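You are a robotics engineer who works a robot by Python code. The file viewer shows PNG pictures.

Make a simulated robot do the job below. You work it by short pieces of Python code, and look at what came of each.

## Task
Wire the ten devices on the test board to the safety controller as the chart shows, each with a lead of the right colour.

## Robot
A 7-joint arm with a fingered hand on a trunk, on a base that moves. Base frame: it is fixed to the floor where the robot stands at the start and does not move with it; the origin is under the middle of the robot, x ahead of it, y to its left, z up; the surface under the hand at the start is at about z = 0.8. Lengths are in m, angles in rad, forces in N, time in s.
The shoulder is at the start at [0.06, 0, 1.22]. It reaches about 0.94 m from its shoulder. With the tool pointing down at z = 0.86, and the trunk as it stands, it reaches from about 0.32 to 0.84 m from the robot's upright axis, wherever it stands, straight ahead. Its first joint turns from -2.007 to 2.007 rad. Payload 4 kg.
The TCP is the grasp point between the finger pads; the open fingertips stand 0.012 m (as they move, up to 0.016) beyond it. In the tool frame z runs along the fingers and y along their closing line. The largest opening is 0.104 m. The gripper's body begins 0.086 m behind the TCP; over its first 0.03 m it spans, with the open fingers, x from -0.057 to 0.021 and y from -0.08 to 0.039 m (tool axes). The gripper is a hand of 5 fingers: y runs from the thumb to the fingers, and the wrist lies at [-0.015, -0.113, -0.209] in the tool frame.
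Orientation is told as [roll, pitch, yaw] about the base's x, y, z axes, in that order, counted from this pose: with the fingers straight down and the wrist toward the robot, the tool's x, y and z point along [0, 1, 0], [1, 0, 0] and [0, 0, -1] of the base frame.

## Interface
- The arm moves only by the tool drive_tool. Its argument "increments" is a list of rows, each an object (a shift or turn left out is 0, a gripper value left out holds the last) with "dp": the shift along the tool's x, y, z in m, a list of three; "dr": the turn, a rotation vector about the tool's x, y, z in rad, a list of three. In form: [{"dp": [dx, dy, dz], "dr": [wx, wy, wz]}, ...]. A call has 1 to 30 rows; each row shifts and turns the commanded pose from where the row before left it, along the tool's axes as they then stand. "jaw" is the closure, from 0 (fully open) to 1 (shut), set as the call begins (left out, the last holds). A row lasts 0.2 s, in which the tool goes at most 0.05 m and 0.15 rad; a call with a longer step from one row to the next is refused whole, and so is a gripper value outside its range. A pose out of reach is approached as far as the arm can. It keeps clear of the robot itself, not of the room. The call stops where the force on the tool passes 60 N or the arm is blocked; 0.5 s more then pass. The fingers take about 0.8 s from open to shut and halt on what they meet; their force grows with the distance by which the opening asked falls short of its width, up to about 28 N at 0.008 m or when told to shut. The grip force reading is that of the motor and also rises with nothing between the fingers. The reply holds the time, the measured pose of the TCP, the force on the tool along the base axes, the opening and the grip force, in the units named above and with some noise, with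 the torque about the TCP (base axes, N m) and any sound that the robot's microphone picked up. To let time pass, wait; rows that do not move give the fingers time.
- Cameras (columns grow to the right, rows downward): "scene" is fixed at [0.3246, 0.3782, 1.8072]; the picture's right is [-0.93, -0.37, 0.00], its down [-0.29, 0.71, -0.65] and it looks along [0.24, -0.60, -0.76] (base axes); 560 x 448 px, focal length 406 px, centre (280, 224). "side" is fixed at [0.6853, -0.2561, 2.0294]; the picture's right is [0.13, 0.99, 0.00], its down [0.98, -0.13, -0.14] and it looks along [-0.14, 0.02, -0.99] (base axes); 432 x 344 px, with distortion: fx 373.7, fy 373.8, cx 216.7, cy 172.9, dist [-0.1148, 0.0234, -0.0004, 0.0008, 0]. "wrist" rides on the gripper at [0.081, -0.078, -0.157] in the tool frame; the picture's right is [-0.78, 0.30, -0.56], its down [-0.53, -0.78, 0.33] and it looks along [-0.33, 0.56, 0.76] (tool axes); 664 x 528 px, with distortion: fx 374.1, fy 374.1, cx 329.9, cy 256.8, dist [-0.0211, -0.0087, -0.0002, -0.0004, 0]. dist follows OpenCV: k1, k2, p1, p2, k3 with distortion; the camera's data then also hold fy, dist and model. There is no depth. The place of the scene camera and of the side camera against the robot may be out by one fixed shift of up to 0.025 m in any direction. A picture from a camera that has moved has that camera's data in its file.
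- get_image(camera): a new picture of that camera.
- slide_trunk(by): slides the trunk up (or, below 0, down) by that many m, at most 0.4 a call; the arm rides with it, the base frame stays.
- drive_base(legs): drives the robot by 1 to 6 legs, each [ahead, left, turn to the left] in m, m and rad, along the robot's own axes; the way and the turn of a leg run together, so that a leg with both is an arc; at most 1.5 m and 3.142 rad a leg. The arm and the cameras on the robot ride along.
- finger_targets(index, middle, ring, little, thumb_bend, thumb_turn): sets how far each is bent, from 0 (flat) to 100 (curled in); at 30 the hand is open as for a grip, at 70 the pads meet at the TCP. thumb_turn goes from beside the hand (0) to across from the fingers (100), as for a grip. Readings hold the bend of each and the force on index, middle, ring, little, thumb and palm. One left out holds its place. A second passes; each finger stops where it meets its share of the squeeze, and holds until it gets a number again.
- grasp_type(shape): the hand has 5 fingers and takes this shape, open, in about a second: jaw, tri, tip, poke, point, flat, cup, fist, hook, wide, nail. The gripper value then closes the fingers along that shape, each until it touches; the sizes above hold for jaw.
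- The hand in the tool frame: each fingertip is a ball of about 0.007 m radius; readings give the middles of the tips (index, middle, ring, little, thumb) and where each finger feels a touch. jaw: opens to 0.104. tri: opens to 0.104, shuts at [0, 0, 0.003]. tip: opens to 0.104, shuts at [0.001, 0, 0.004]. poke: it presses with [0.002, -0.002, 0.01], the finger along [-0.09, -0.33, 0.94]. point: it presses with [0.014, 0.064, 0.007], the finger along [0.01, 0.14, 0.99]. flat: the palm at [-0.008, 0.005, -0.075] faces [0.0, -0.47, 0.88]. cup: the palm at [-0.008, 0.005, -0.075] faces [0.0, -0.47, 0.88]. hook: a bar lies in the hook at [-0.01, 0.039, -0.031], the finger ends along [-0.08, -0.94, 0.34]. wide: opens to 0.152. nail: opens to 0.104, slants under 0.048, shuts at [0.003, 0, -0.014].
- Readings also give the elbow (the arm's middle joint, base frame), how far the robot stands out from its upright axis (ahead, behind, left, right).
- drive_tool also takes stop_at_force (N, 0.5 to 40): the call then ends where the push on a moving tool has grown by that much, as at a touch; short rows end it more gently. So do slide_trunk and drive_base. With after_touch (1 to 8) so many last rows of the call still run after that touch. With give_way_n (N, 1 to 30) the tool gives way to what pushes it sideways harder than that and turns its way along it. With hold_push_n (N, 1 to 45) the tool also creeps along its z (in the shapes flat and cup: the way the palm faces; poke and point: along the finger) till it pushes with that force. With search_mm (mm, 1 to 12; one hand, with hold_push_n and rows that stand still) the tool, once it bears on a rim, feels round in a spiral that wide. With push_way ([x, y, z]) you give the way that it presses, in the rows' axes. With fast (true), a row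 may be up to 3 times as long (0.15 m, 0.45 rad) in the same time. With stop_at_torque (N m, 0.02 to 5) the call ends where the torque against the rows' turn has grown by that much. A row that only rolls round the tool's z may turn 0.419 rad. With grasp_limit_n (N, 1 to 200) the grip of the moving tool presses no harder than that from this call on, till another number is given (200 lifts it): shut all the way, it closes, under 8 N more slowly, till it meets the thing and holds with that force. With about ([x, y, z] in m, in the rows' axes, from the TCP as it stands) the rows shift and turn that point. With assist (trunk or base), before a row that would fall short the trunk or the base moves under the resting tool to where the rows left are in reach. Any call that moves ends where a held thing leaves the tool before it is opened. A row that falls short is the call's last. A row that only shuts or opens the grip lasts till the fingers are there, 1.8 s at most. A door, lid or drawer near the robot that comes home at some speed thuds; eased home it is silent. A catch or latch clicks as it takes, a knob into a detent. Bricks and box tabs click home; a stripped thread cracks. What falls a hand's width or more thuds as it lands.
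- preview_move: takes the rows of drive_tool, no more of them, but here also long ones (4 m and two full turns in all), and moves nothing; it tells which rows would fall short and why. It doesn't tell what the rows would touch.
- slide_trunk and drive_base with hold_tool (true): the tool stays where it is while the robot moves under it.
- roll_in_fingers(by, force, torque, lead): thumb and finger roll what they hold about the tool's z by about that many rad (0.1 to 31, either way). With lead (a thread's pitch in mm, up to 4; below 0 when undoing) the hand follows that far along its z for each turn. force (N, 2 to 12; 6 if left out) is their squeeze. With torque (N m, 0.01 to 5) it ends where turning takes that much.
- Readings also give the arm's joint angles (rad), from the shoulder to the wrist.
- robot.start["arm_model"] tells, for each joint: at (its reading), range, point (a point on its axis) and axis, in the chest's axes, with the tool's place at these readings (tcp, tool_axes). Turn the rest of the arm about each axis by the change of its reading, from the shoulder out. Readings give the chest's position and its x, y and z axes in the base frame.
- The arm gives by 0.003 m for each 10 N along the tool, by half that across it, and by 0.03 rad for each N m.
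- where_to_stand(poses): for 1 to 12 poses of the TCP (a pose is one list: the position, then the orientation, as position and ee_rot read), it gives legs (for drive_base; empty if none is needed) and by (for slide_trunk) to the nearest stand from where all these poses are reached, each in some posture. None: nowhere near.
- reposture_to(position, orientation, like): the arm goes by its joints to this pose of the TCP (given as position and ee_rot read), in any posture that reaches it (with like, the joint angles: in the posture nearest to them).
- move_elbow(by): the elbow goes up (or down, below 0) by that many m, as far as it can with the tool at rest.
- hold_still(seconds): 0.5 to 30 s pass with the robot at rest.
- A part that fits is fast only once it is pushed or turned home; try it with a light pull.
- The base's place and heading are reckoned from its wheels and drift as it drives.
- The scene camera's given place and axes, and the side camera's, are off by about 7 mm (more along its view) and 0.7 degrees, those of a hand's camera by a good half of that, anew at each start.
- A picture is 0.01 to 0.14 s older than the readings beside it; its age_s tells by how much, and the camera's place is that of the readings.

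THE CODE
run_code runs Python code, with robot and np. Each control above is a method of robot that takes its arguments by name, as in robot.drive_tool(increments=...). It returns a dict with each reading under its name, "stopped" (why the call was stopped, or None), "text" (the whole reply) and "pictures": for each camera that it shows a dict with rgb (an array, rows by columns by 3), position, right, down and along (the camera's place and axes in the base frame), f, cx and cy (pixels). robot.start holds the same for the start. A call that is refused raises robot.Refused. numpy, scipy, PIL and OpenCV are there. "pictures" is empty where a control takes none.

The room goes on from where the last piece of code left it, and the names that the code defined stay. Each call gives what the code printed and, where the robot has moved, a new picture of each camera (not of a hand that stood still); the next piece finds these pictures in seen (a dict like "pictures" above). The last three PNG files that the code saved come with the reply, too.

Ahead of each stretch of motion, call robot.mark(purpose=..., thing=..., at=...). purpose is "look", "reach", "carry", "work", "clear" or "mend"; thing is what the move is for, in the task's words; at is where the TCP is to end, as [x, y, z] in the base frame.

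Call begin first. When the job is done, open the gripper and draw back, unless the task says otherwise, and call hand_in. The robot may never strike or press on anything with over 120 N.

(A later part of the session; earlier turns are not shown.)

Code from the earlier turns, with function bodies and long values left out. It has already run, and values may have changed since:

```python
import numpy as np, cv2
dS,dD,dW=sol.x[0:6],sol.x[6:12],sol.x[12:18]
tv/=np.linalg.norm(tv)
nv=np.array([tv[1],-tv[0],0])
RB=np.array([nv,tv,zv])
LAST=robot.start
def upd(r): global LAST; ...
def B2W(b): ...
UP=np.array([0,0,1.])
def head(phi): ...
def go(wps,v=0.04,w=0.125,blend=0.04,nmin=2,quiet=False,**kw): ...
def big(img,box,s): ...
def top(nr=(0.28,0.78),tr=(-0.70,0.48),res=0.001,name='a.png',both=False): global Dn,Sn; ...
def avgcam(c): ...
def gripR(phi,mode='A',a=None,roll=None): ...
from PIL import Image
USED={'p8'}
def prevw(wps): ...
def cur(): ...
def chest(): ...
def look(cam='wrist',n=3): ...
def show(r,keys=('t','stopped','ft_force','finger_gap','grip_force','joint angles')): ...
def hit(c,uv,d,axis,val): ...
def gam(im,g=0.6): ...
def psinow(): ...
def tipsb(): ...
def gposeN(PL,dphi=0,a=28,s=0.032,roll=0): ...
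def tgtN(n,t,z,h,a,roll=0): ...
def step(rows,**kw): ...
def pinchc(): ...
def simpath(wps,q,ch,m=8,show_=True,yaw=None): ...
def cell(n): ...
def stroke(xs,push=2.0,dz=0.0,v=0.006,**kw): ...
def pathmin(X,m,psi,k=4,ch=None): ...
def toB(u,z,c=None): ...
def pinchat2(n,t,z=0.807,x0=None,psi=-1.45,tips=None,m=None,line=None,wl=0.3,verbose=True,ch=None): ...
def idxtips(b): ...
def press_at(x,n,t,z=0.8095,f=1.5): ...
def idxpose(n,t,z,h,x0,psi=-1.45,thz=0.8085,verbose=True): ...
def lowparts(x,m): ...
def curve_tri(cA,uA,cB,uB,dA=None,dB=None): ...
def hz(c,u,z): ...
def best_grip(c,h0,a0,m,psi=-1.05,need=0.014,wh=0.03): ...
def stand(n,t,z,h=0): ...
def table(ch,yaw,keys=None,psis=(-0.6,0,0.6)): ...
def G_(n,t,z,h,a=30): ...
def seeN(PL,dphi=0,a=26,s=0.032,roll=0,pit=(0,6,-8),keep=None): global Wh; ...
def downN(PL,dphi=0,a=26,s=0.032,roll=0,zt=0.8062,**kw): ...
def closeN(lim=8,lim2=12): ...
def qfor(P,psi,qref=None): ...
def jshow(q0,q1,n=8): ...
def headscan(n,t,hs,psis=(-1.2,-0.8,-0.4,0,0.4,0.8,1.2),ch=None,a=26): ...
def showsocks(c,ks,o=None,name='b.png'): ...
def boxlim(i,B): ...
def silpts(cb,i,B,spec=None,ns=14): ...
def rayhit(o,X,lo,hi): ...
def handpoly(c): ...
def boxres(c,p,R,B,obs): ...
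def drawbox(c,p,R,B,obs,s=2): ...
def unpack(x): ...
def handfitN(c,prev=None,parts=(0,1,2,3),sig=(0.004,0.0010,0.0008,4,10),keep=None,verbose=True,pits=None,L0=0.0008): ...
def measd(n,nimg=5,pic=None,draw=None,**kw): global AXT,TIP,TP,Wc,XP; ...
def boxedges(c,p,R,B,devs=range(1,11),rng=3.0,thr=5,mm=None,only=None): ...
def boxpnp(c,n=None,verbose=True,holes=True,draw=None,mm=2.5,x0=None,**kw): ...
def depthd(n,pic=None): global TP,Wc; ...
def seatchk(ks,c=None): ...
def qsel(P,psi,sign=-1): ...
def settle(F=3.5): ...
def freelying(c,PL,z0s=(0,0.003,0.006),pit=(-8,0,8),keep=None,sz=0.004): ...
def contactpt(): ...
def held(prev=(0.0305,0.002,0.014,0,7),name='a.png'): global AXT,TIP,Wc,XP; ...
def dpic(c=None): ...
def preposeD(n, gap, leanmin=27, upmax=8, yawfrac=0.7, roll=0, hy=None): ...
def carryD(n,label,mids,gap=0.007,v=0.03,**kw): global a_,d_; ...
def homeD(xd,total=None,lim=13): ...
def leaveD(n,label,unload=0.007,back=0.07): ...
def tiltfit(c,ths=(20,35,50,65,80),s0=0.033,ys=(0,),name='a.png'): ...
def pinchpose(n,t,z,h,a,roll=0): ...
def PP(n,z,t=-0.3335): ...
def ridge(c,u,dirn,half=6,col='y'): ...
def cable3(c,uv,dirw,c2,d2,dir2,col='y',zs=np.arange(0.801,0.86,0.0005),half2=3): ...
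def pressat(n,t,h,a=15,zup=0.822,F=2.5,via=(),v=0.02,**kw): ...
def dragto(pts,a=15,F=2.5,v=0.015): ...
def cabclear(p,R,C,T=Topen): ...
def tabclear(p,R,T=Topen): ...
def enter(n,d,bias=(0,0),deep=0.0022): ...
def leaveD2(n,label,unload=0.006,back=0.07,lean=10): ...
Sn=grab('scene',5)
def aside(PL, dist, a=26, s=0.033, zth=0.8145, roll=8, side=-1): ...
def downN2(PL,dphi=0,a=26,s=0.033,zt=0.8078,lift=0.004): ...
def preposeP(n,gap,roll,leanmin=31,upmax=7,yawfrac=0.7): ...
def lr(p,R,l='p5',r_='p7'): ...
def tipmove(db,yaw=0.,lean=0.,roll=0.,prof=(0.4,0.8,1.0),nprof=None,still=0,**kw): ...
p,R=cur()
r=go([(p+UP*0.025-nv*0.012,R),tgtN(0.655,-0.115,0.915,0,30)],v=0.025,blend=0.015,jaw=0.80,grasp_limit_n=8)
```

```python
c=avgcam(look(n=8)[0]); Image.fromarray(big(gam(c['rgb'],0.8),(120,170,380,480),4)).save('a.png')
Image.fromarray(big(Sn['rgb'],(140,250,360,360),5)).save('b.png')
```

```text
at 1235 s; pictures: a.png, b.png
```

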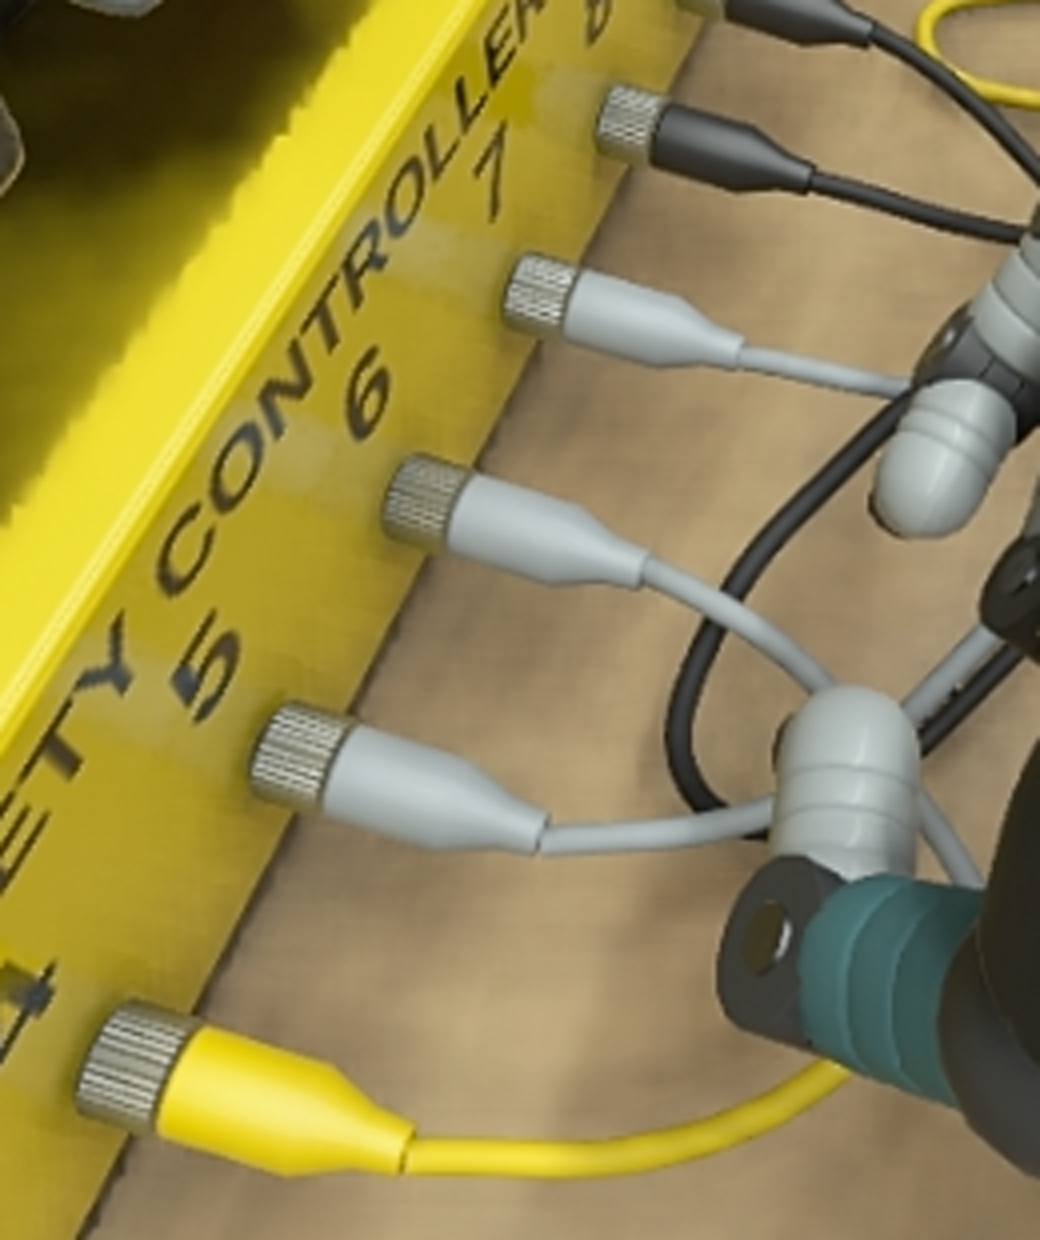

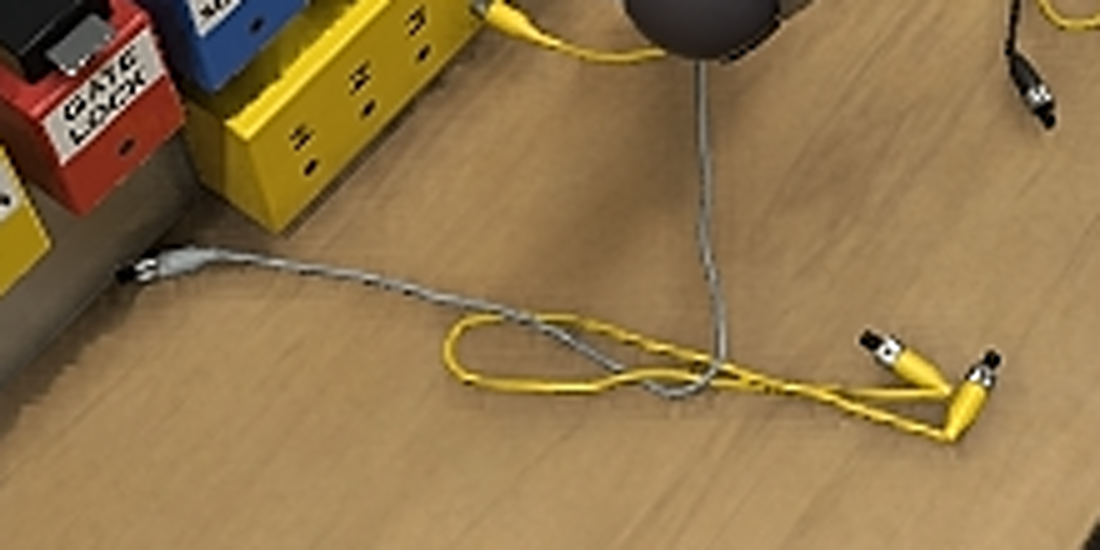

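```python
wps=[tgtN(0.60,0.0,0.90,15,22),tgtN(0.567,0.098,0.845,35,15)]
q=simpath(wps+[tgtN(0.567,0.098,0.808,35,15),tgtN(0.575,0.20,0.808,40,15),tgtN(0.53,0.32,0.808,45,15),tgtN(0.42,0.39,0.808,50,15)],np.array(LAST['joint angles']),chest()[0])
robot.mark(purpose='reach',thing='left yellow lead, to unhook it from the grey one',at=[float(x) for x in tgtN(0.567,0.098,0.808,35,15)[0]])
r=go(wps,v=0.04,blend=0.03,jaw=0.86)
Wh=avgcam(look(n=4)[0]); Image.fromarray(big(gam(Wh['rgb'],0.7),(140,220,460,528),3)).save('a.png')
```

```text
0 [ 0.604 -0.     0.886] [ 0.67  1.74  0.94  1.76  0.61 -1.46 -0.23] margin 0.55 step 0.03 E [ 0.39 -0.19  1.26] W [0.49 0.09 1.07] arm/board 0.160 hand 0.086 chest 0.169
1 [0.569 0.098 0.83 ] [ 0.46  1.83  0.87  1.71  0.56 -1.39 -0.36] margin 0.55 step 0.03 E [ 0.42 -0.13  1.23] W [0.45 0.15 1.03] arm/board 0.215 hand 0.059 chest 0.173
2 [0.569 0.098 0.793] [ 0.43  1.9   0.83  1.61  0.51 -1.34 -0.34] margin 0.62 step 0.01 E [ 0.42 -0.12  1.21] W [0.45 0.15 0.99] arm/board 0.247 hand 0.022 chest 0.181
3 [0.577 0.2   0.793] [ 0.19  1.95  0.96  1.47  0.57 -1.38 -0.4 ] margin 0.63 step 0.03 E [ 0.44 -0.04  1.19] W [0.45 0.24 0.99] arm/board 0.243 hand 0.022 chest 0.183
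4 [0.532 0.321 0.793] [-0.11  2.02  1.08  1.34  0.61 -1.46 -0.4 ] margin 0.54 step 0.04 E [0.43 0.05 1.17] W [0.4  0.35 0.99] arm/board 0.250 hand 0.022 chest 0.178
5 [0.422 0.391 0.793] [-0.34  2.08  1.14  1.37  0.61 -1.61 -0.29] margin 0.40 step 0.03 E [0.41 0.12 1.15] W [0.29 0.41 0.99] arm/board 0.272 hand 0.022 chest 0.139
rows 9 err mm [ 0.6  1.3 -2.7] deg 0.33
TCP(board) [0.5697 0.0995 0.8278] {'t': 1237.6, 'stopped': None, 'ft_force': [0.3, 0.1, 0.3], 'finger_gap': 0.0141, 'grip_force': 0.0, 'joint angles': [0.463, 1.845, 0.871, 1.695, 0.543, -1.391, -0.372]}
at 1238 s; pictures: scene, wrist, side, a.png
```

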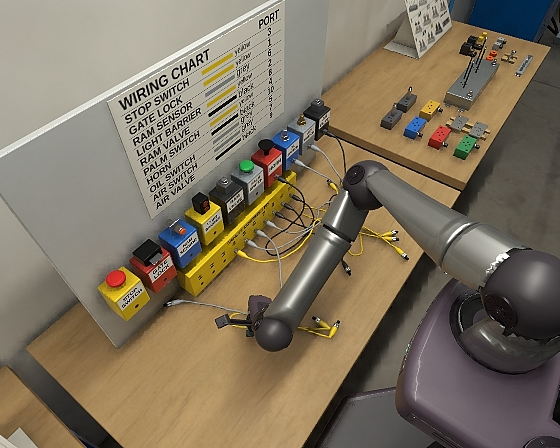

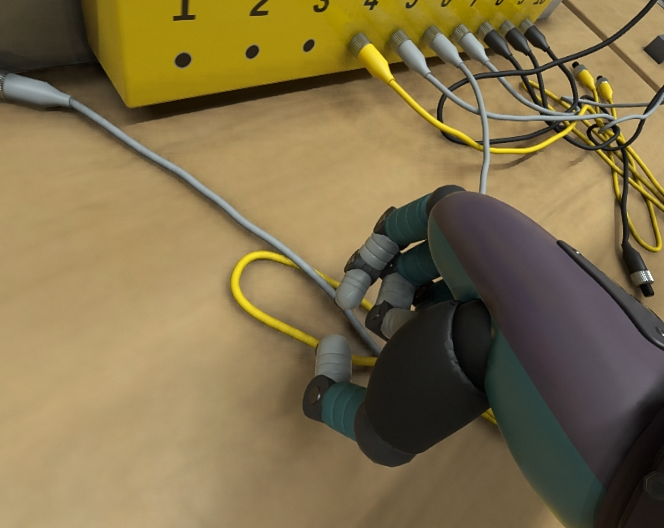

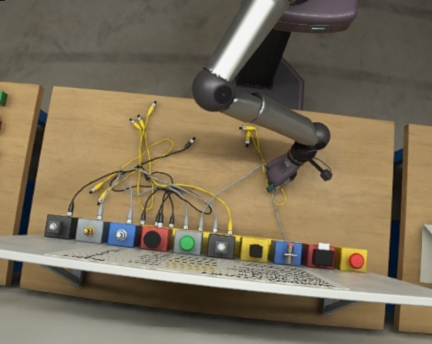

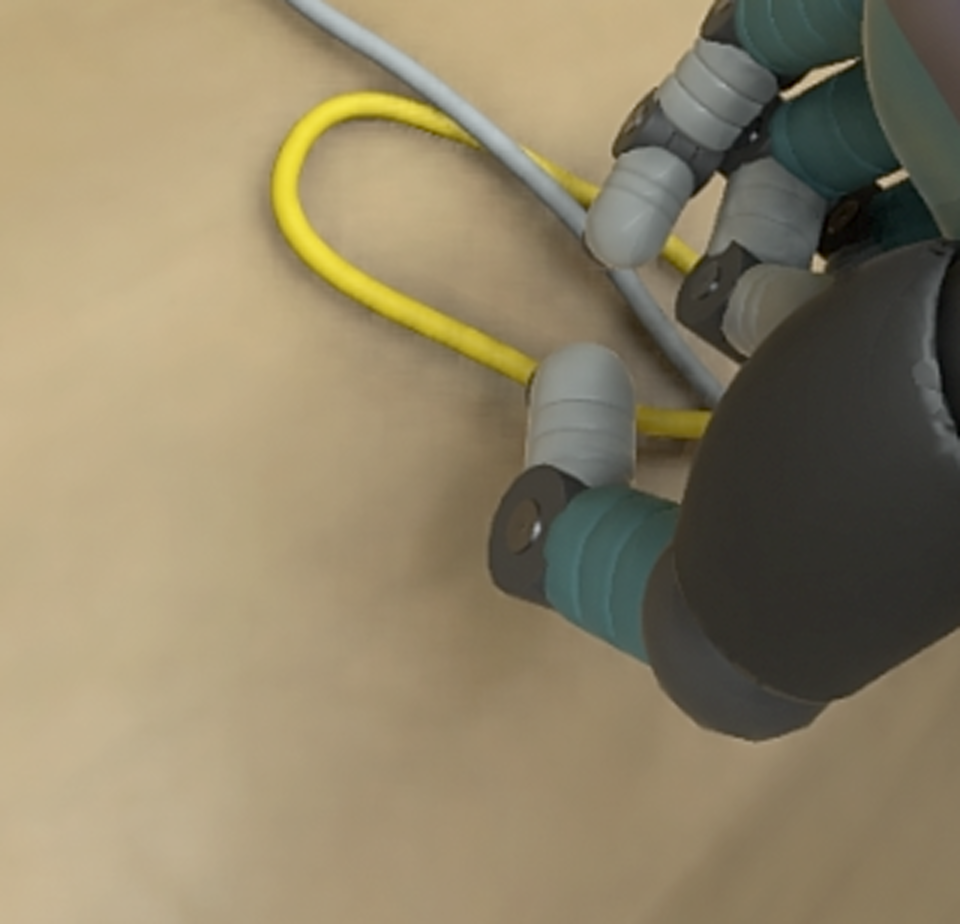

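```python
def catch(n,t,h,a=15,F=2.0,via=(),lim=10):
    R=gripR(h,'A',a); off=cur()[0]-Wh['ap']; g=B2W([n,t,0.8072])-R@np.array([0.002,-0.003,pinchc()[2]])+off
    r=go(list(via)+[(g+UP*0.012,R),(g,R)],v=0.015,blend=0.004,quiet=True); settle(F=2.5)
    r=upd(robot.drive_tool(increments=[dict(dp=[0,0,0])]*3,jaw=1.0,grasp_limit_n=lim,hold_push_n=F,push_way=[float(x) for x in R.T@(-UP)]))
    print('shut',r['grip_force'],r['finger_gap'],r['ft_force'],tipsb()[[0,4]].tolist()); return r
a1=hit(Wh,ridge(Wh,(270,321),(1,0.5),half=9),dW,2,0.8025); a2=hit(Wh,ridge(Wh,(295,333),(1,0.5),half=9),dW,2,0.8025); h=np.degrees(np.arctan2(*(a1-a2)[[1,0]])); print(a1,a2,h)
m_=(a1*0.7+a2*0.3)
robot.mark(purpose='work',thing='left yellow lead: pull it clear of the grey one',at=[float(x) for x in tgtN(0.43,0.385,0.808,50,15)[0]])
r=catch(m_[0],m_[1],h); c1=look(n=2)[0]
r=dragto([(0.585,0.20,42),(0.56,0.30,45)],F=2.0,v=0.02); c2=look(n=2)[0]
Image.fromarray(np.hstack([big(c1['rgb'],(240,250,420,430),3),big(c2['rgb'],(240,250,420,430),3)])).save('a.png')
```

```text
[0.594 0.113 0.802] [0.581 0.105 0.802] 31.6075022462489
  lower: F [1.1, 2.1, 4.9] [0.0, 0.0, 0.1, 0.0, 0.0, 0.0] [0.8084 0.8095]
  lower: F [0.8, 1.6, 7.8] [0.0, 0.0, 0.1, 0.0, 0.2, 0.0] [0.8074 0.8084]
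shut 9.8 0.0 [-0.5, -0.6, 0.8] [[0.5928, 0.1059, 0.8086], [0.5837, 0.1168, 0.8108]]
rows 12 err mm [ 2.1 -2.8 -0.6] deg 0.39
TCP(board) [0.5658 0.2948 0.7935] {'t': 1245.1, 'stopped': None, 'ft_force': [0.4, -1.8, 3.8], 'finger_gap': 0.0, 'grip_force': 9.6, 'joint angles': [-0.061, 1.965, 1.019, 1.316, 0.651, -1.379, -0.426]}
[[0.5678, 0.2929, 0.808], [0.5565, 0.3016, 0.81]]
at 1245 s; pictures: scene, wrist, side, a.png
```

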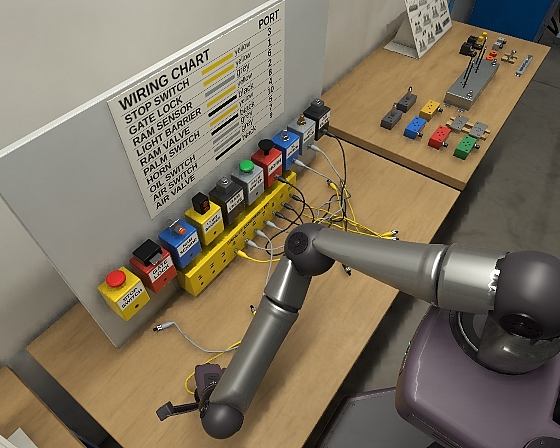

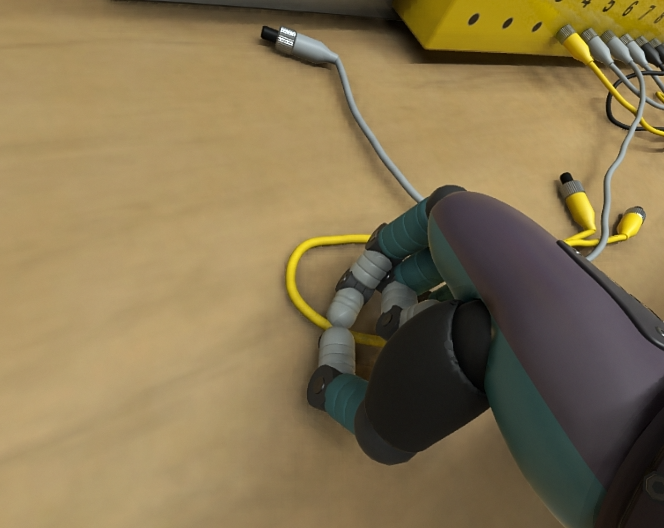

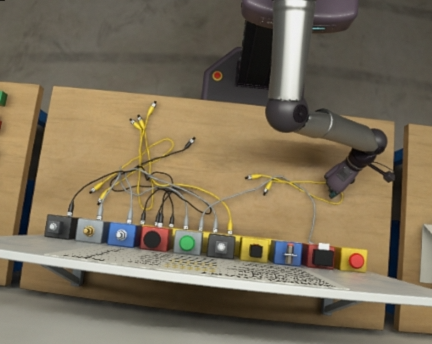

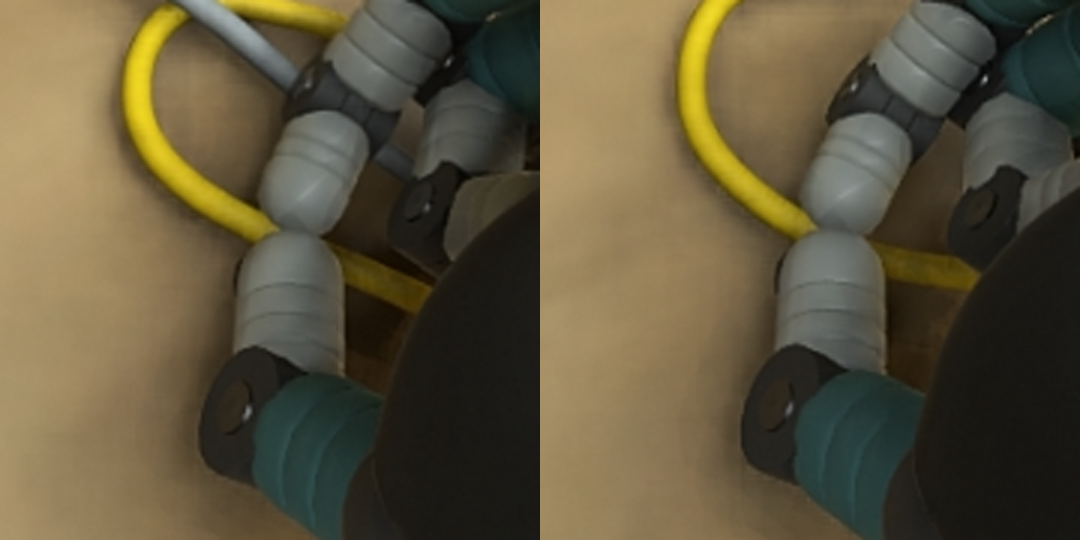

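```python
top((0.36,0.78),(-0.15,0.45),0.0005,'a.png')
c=avgcam(look(n=5)[0]); Image.fromarray(big(gam(c['rgb'],0.8),(500,140,664,300),5)).save('b.png')
```

```text
at 1245 s; pictures: a.png, b.png
```

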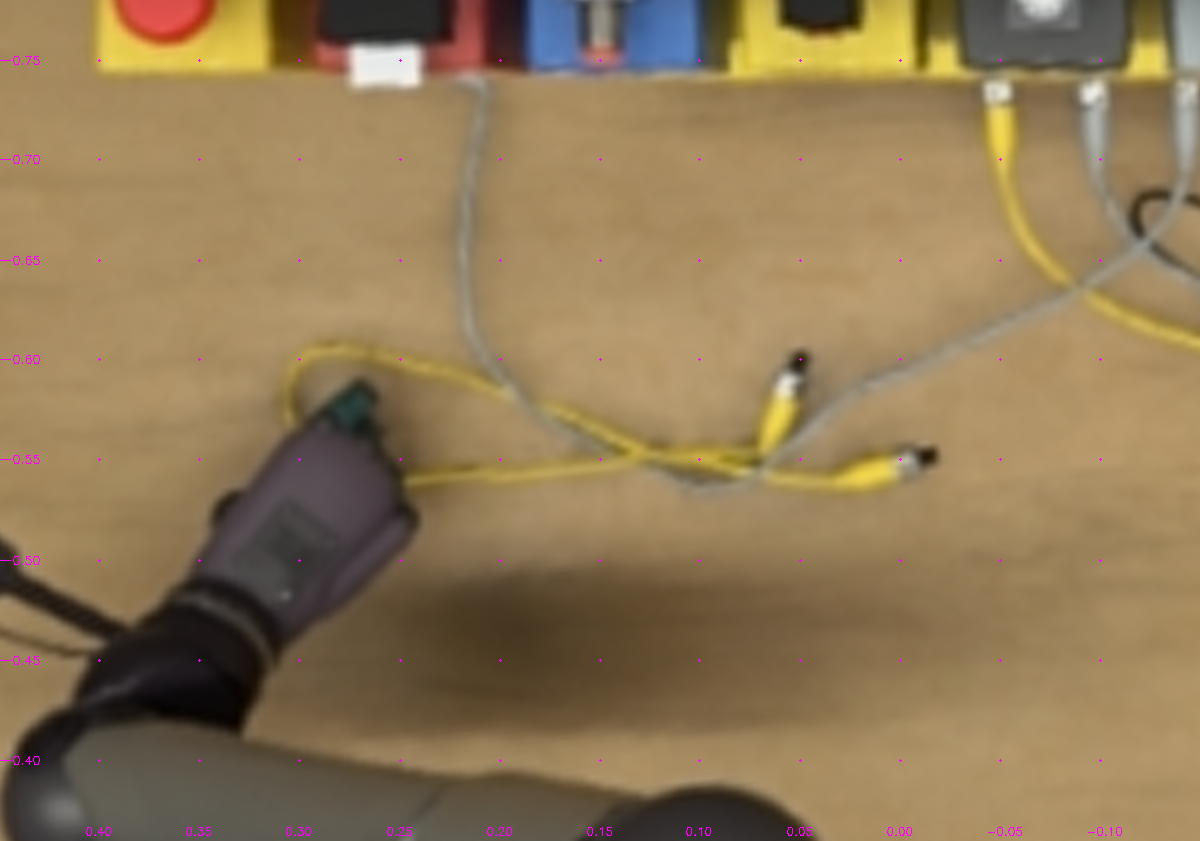

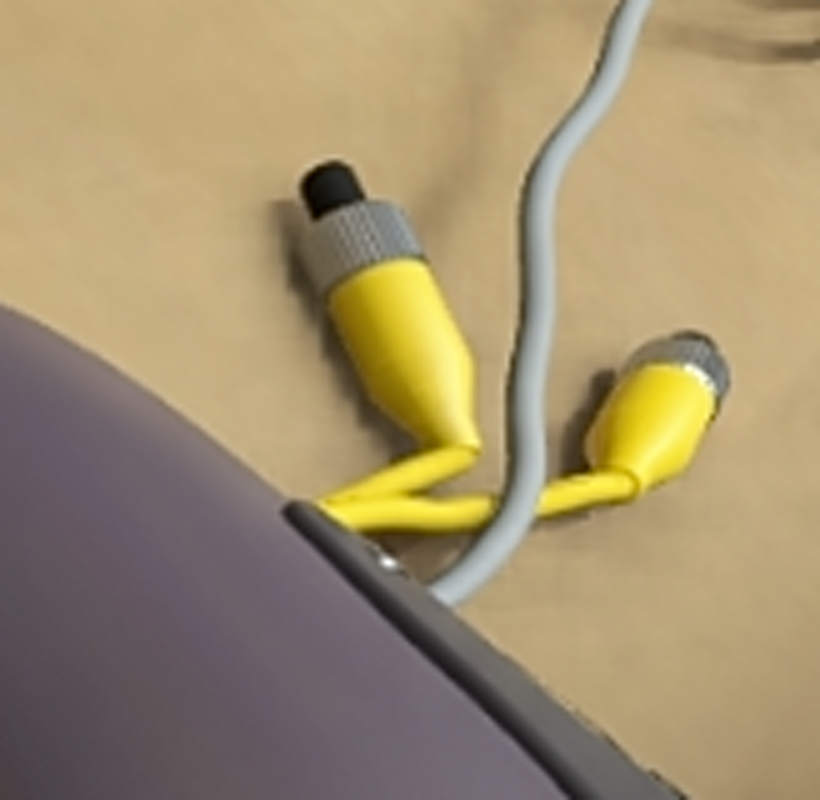

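```python
r=dragto([(0.52,0.37,50),(0.43,0.425,55)],F=2.0,v=0.02)
top((0.36,0.78),(-0.15,0.45),0.0005,'a.png')
c=avgcam(look(n=5)[0]); Image.fromarray(big(gam(c['rgb'],0.8),(380,40,664,280),4)).save('b.png')
```

```text
rows 12 err mm [ 5.8 -2.3  0.5] deg 0.34
TCP(board) [0.4398 0.421  0.794 ] {'t': 1248.5, 'stopped': "stopped in row 12: the arm was blocked (upper arm on the robot's body); the commanded pose is now the measured one", 'ft_force': [-0.3, -0.3, -0.2], 'finger_gap': 0.0, 'grip_force': 9.8, 'joint angles': [-0.415, 2.011, 1.087, 1.29, 0.675, -1.487, -0.337]}
[[0.4421, 0.4194, 0.8085], [0.4301, 0.4268, 0.8093]]
at 1248 s; hardest press of base, trunk or arm so far: 47 N; pictures: scene, wrist, side, a.png, b.png
```

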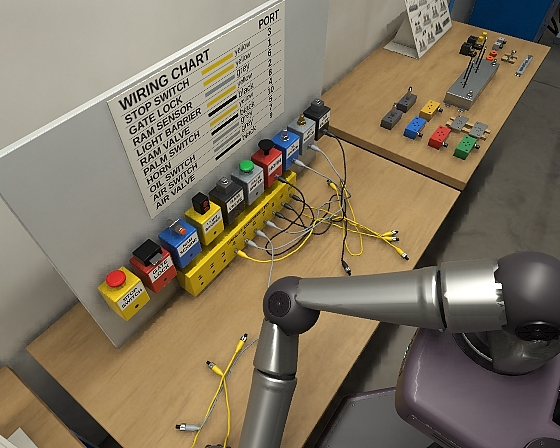

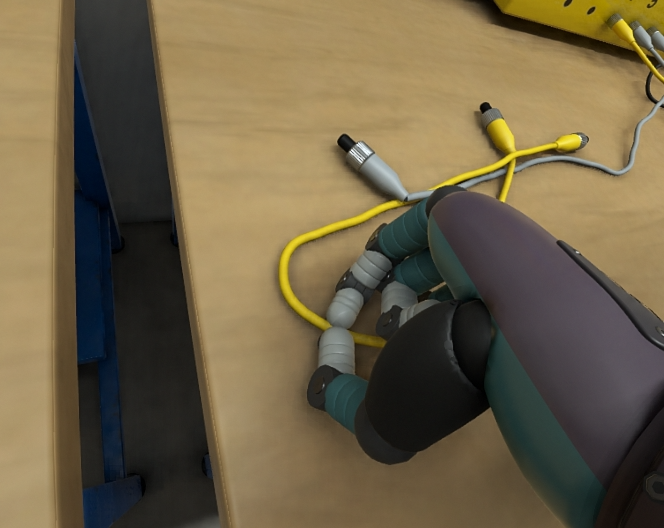

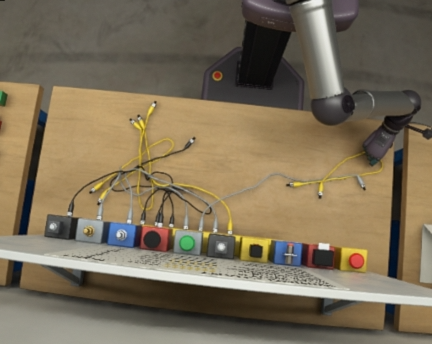

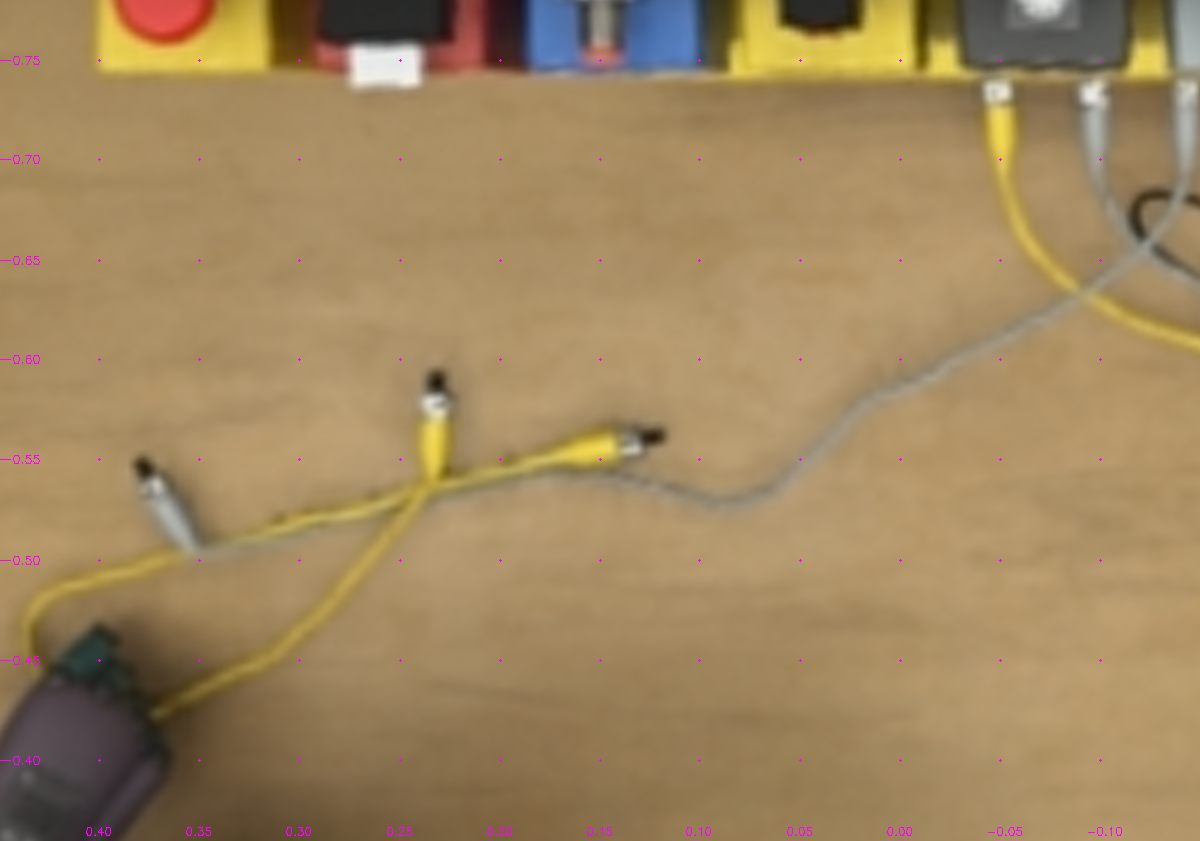

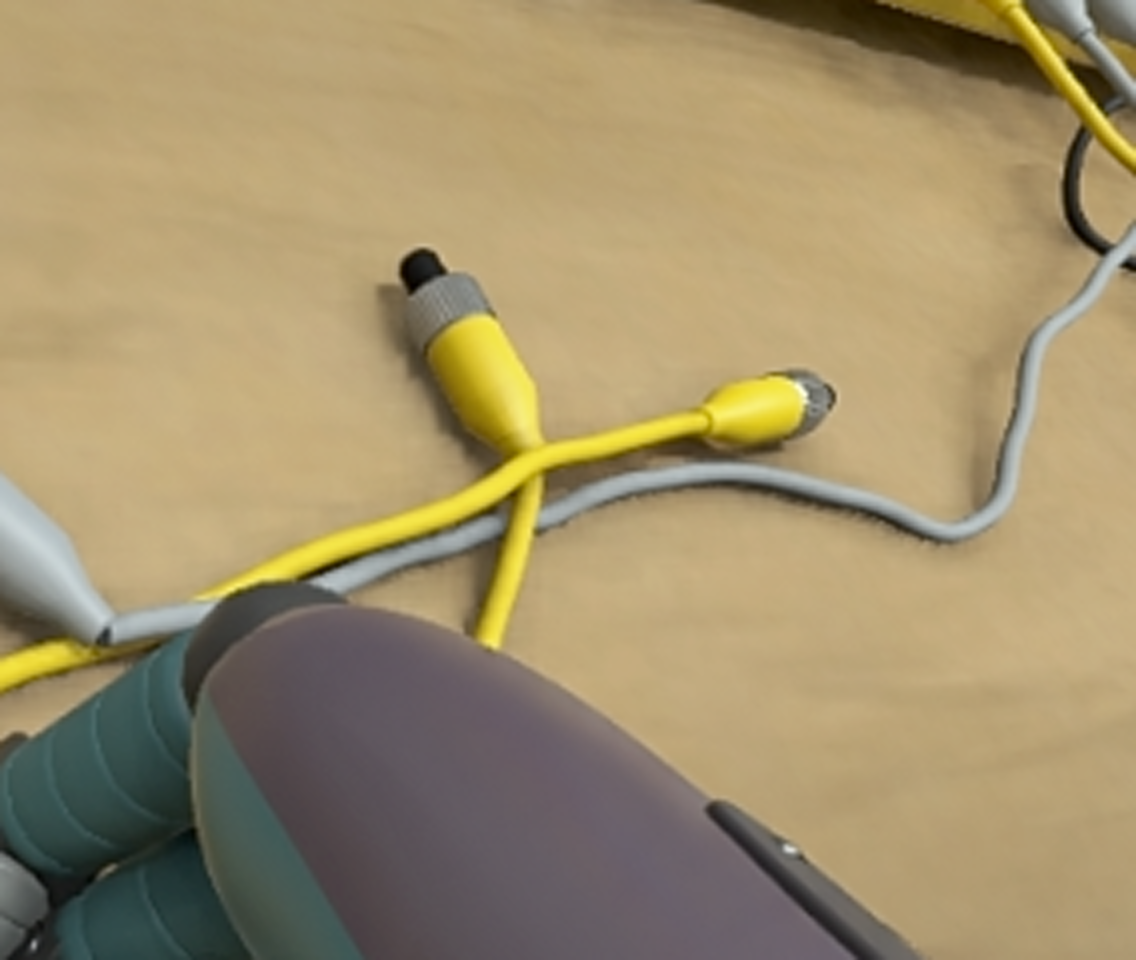

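```python
p,R=cur(); robot.mark(purpose='mend',thing='arm clear of the body',at=[float(x) for x in p+UP*0.06+nv*0.03-tv*0.04])
r=upd(robot.drive_tool(increments=[dict(dp=list(R.T@(UP*0.002))),dict(dp=[0,0,0])],jaw=0.80,grasp_limit_n=8))
r=go([(p+UP*0.035,R),(p+UP*0.08+nv*0.04-tv*0.06,R)],v=0.03,blend=0.015); print('psi',psinow())
r=upd(robot.move_elbow(by=0.18)); show(r); print('psi',psinow())
headscan(0.562,0.117,(-78,-60,-30,0),ch=chest()[0])
```

```text
rows 6 err mm [-0.6  0.3  0. ] deg 0.0
TCP(board) [0.4793 0.3613 0.874 ] {'t': 1251.1, 'stopped': None, 'ft_force': [-1.3, 0.6, -0.2], 'finger_gap': 0.0205, 'grip_force': 0.1, 'joint angles': [-0.166, 1.838, 1.07, 1.604, 0.707, -1.553, -0.379]}
psi 1.3900000000000001
TCP(board) [0.4789 0.3615 0.8735] {'t': 1253.1, 'stopped': None, 'ft_force': [-0.8, -1.2, -0.6], 'finger_gap': 0.0205, 'grip_force': 0.0, 'joint angles': [-0.801, 1.337, 0.229, 1.602, 1.388, -0.841, 0.049]}
psi 0.25
 -78  0.38/ 0.08  0.30/ 0.15 -0.09/ 0.24 -0.08/ 0.34  0.31/ 0.43  0.38/ 0.38  0.28/ 0.28
 -60  0.56/-0.08  0.17/-0.07 -0.24/ 0.08  0.10/ 0.24  0.50/ 0.37  0.48/ 0.46  0.33/ 0.33
 -30  0.44/ 0.29 -0.04/ 0.04  0.01/-0.03  0.49/ 0.21  0.84/ 0.36  0.62/ 0.41  0.40/ 0.39
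   0  0.43/ 0.63 -0.03/-0.06  0.75/ 0.30  1.13/ 0.45  0.96/ 0.45  0.70/ 0.36  0.47/ 0.22
at 1253 s; hardest press of base, trunk or arm so far: 47 N; pictures: scene, wrist, side
```

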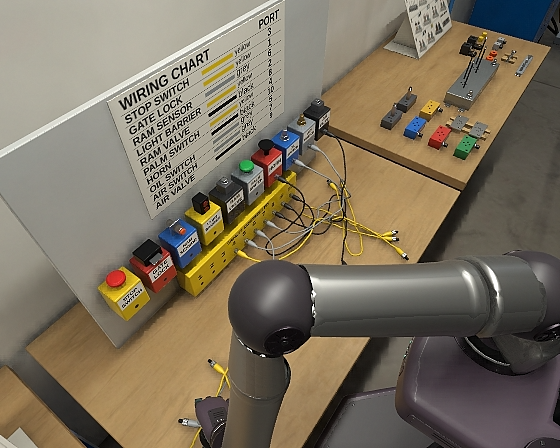

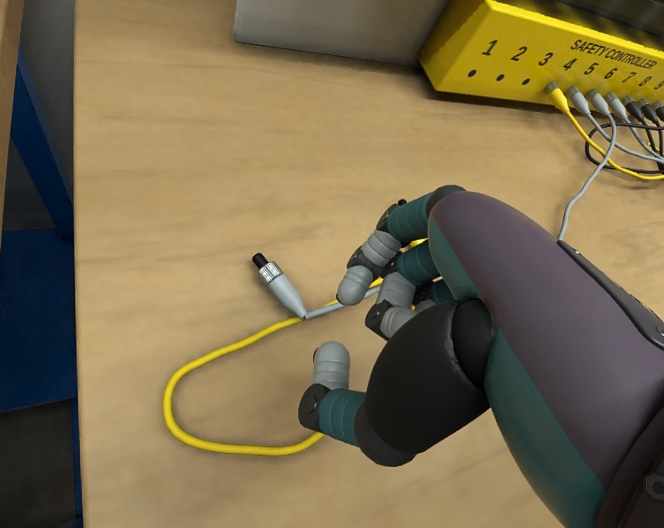

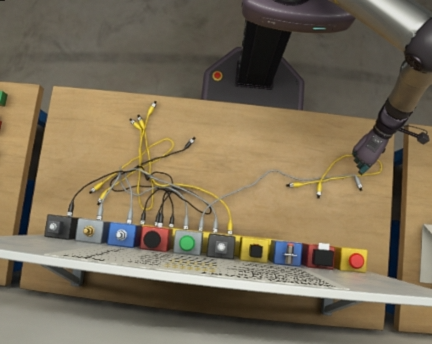

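```python
PL=np.array([0.562,0.117,-78.]); g,R=gposeN(PL,14,26)
wps=[tgtN(0.52,0.26,0.89,0,22),(g+UP*0.035,R)]
q=simpath(wps+[(g,R)],np.array(LAST['joint angles']),chest()[0]); print([robot.start['arm_model']['range'][i] for i in range(7)])
r=prevw(wps)
```

```text
0 [0.524 0.259 0.876] [-0.62  1.42  0.3   1.39  1.92 -1.11  0.29] margin 0.89 step 0.07 E [0.4  0.22 1.38] W [0.43 0.37 1.06] arm/board 0.270 hand 0.098 chest 0.181
1 [0.556 0.144 0.829] [-0.33  1.7   0.35  0.82  2.41 -1.45  0.53] margin 0.45 step 0.08 E [0.45 0.14 1.28] W [0.61 0.29 1.01] arm/board 0.083 hand 0.046 chest 0.204
2 [0.556 0.144 0.794] [-0.36  1.82  0.35  0.68  2.41 -1.46  0.5 ] margin 0.45 step 0.02 E [0.44 0.14 1.24] W [0.61 0.29 0.98] arm/board 0.083 hand 0.011 chest 0.242
[[-1.95477, 1.95477], [-0.31416, 2.70526], [-2.56563, 2.56563], [0.03491, 2.6529], [-2.86234, 2.86234], [-2.00713, 2.00713], [-3.00197, 3.00197]]
every row is in reach
at 1253 s; hardest press of base, trunk or arm so far: 47 N; pictures: scene, wrist, side
```

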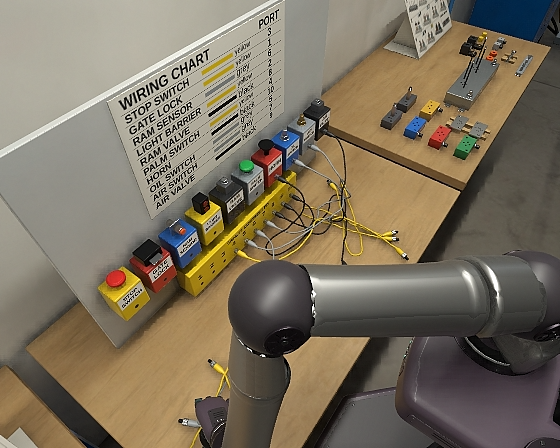

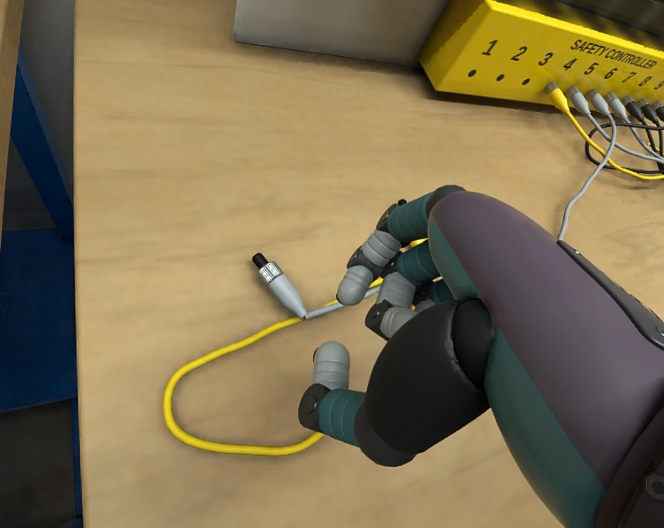

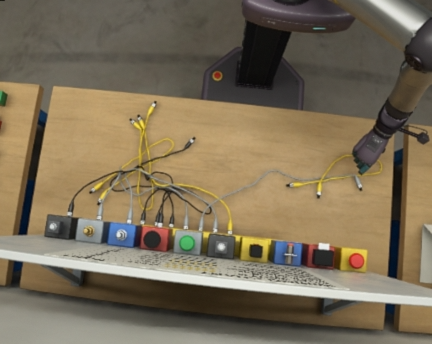

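```python
robot.mark(purpose='reach',thing='yellow lead for port 3',at=[float(x) for x in g])
r=go(wps,v=0.04,w=0.14,blend=0.04); print('psi',psinow())
PL=seeN(PL,14,26); print(PL)
```

```text
rows 17 err mm [-1.1 -0.6 -0.8] deg 0.28
TCP(board) [0.5554 0.1432 0.8283] {'t': 1256.9, 'stopped': None, 'ft_force': [0.4, 0.1, -0.1], 'finger_gap': 0.0205, 'grip_force': 0.0, 'joint angles': [-0.339, 1.691, 0.342, 0.826, 2.428, -1.45, 0.529]}
psi 0.3799999999999999
lying [  0.5654   0.1191 -79.7224   0.6065   0.    ] cost 49
shift [ 3.4  2.1 -1.7]
[  0.5654   0.1191 -79.7224]
at 1257 s; hardest press of base, trunk or arm so far: 47 N; pictures: scene, wrist, side, a.png
```

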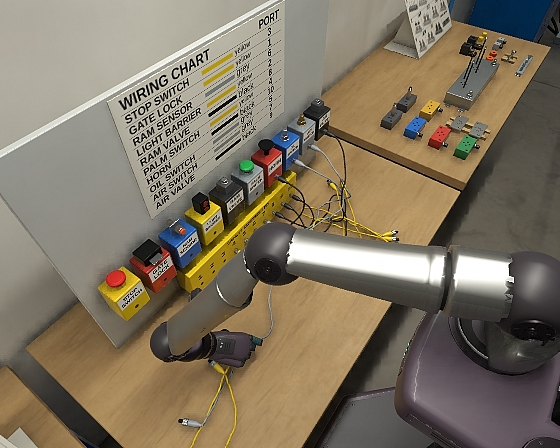

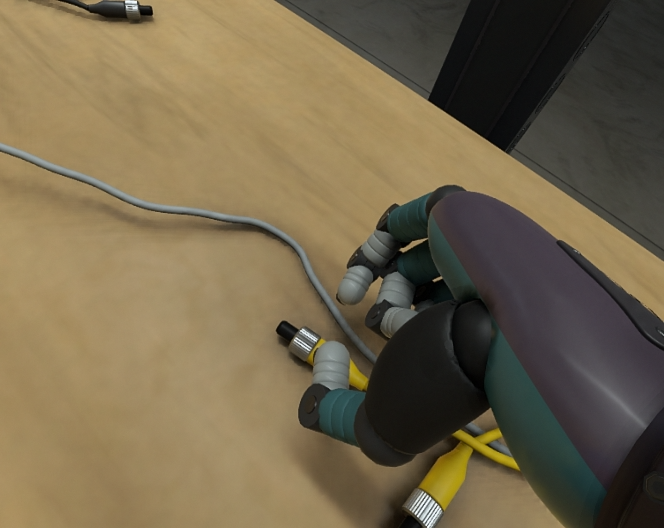

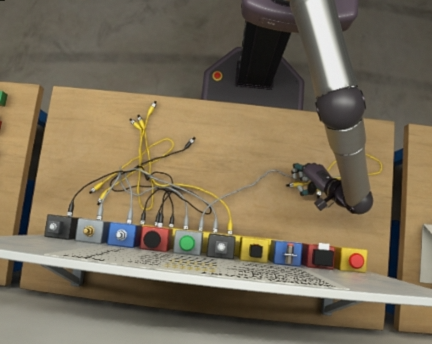

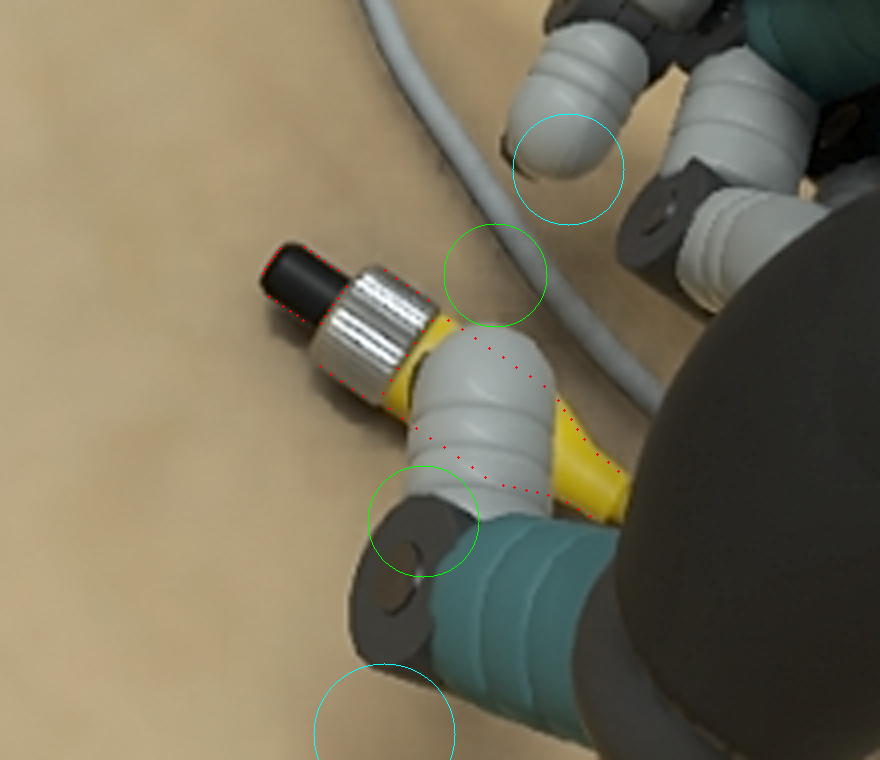

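```python
def aside2(PL,dist,dphi=0,a=26,s=0.033,zt=0.8140,roll=0,side=1):
    R=gripR(PL[2]+dphi,'A',a,roll); T=np.array(LAST['fingertips']); left=head(PL[2]+90); off=cur()[0]-Wh['ap']; k=4 if side<0 else 0
    c=B2W([PL[0],PL[1],zt])-s*head(PL[2])-side*left*0.0165; g=c-R@T[k]+off
    r=go([(g+UP*0.012,R),(g,R),(g+side*left*dist,R)],v=0.009,blend=0.003,quiet=True); print('slid',r['ft_force'],r['finger forces'],tipsb()[[0,4],2])
    return np.array([*(RB@(B2W([PL[0],PL[1],0])+side*left*(dist*1.3)))[:2],PL[2]+side*dist*600])
PL2=aside2(PL,0.016,dphi=14); PL=seeN(PL2,0,26); print(PL)
```

```text
slid [-0.2, -0.9, 0.5] [0.1, 0.0, 0.1, 0.0, 0.0, 0.1] [0.8152 0.8166]
lying [ 5.7970e-01  1.2410e-01 -7.7633e+01 -7.1500e-01  3.7000e-03] cost 16
shift [-6.1  1.3 -7.5]
[  0.5797   0.1241 -77.633 ]
at 1260 s; hardest press of base, trunk or arm so far: 47 N; pictures: scene, wrist, side, a.png
```

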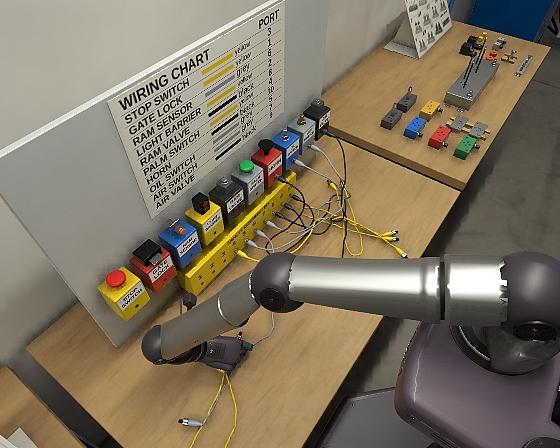

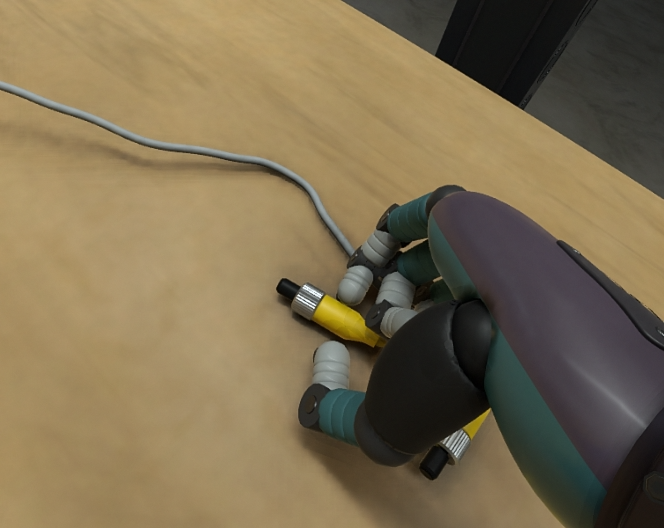

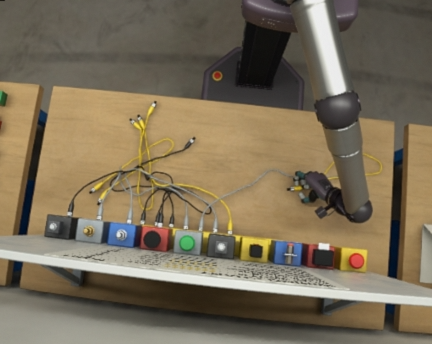

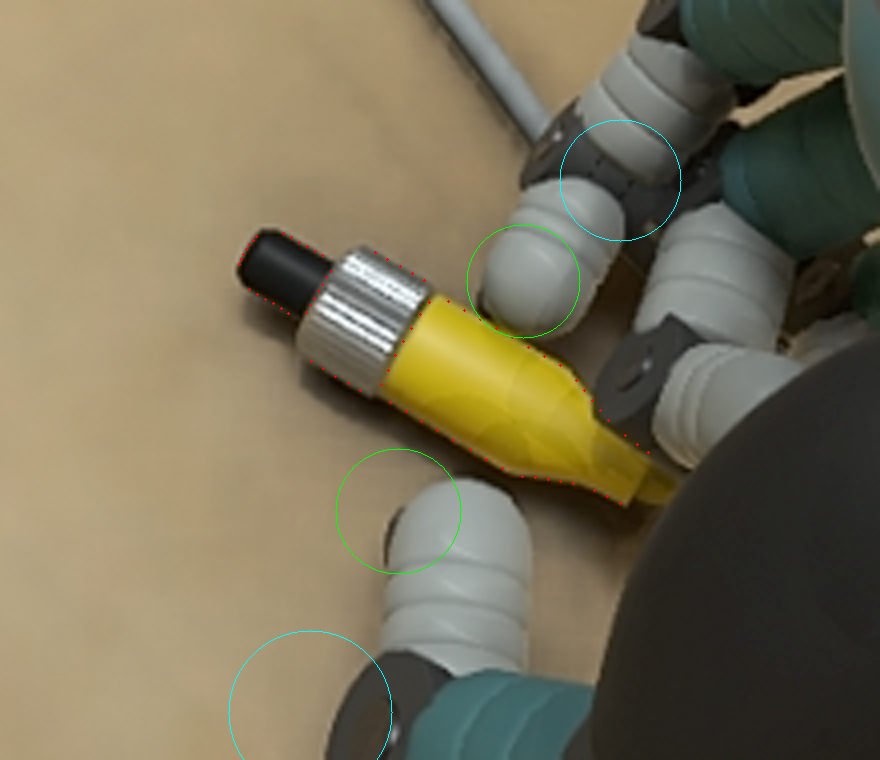

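```python
PL=PL+[0.0005,0,0]
downN2(PL,10,s=0.032,lift=0.0); settle(); closeN(); held(); print('delta',dpic())
```

```text
F [0.4, 0.0, 2.7] [0.1, 0.0, 0.0, 0.0, 0.9, 0.0] [0.8082 0.809 ]
  lower: F [1.6, -0.4, 6.5] [0.1, 0.0, 0.0, 0.0, 4.2, 0.0] [0.8072 0.8089]
shut 7.7 0.0103 [7.6, 0.0, 0.1, 0.0, 9.7, 0.0] [1.0, -0.2, 4.4] [0.8073 0.8081]
lift None 5.2 0.0083 [6.4, 0.0, 0.0, 0.0, 6.4, 0.0] [0.8181 0.8188]
   idx [ -4.4 -11.3  13.1] thb [-6.9 14.4 13.7] touch [-4.8 -6.  14.6] [-6.1  8.3 15.7]
hand: s,L,U,yaw,pitch [33.1  2.4 17.8  1.6 19. ] sd [0.1 0.2 0.3 0.3 0.5] spread [0.  0.  0.1 0.  0.1] 8 finger mid [-5.6  1.6 13.4] cost 15
delta by touch 4.7
delta 3.303686842826819
at 1264 s; hardest press of base, trunk or arm so far: 47 N; pictures: scene, wrist, side, a.png
```

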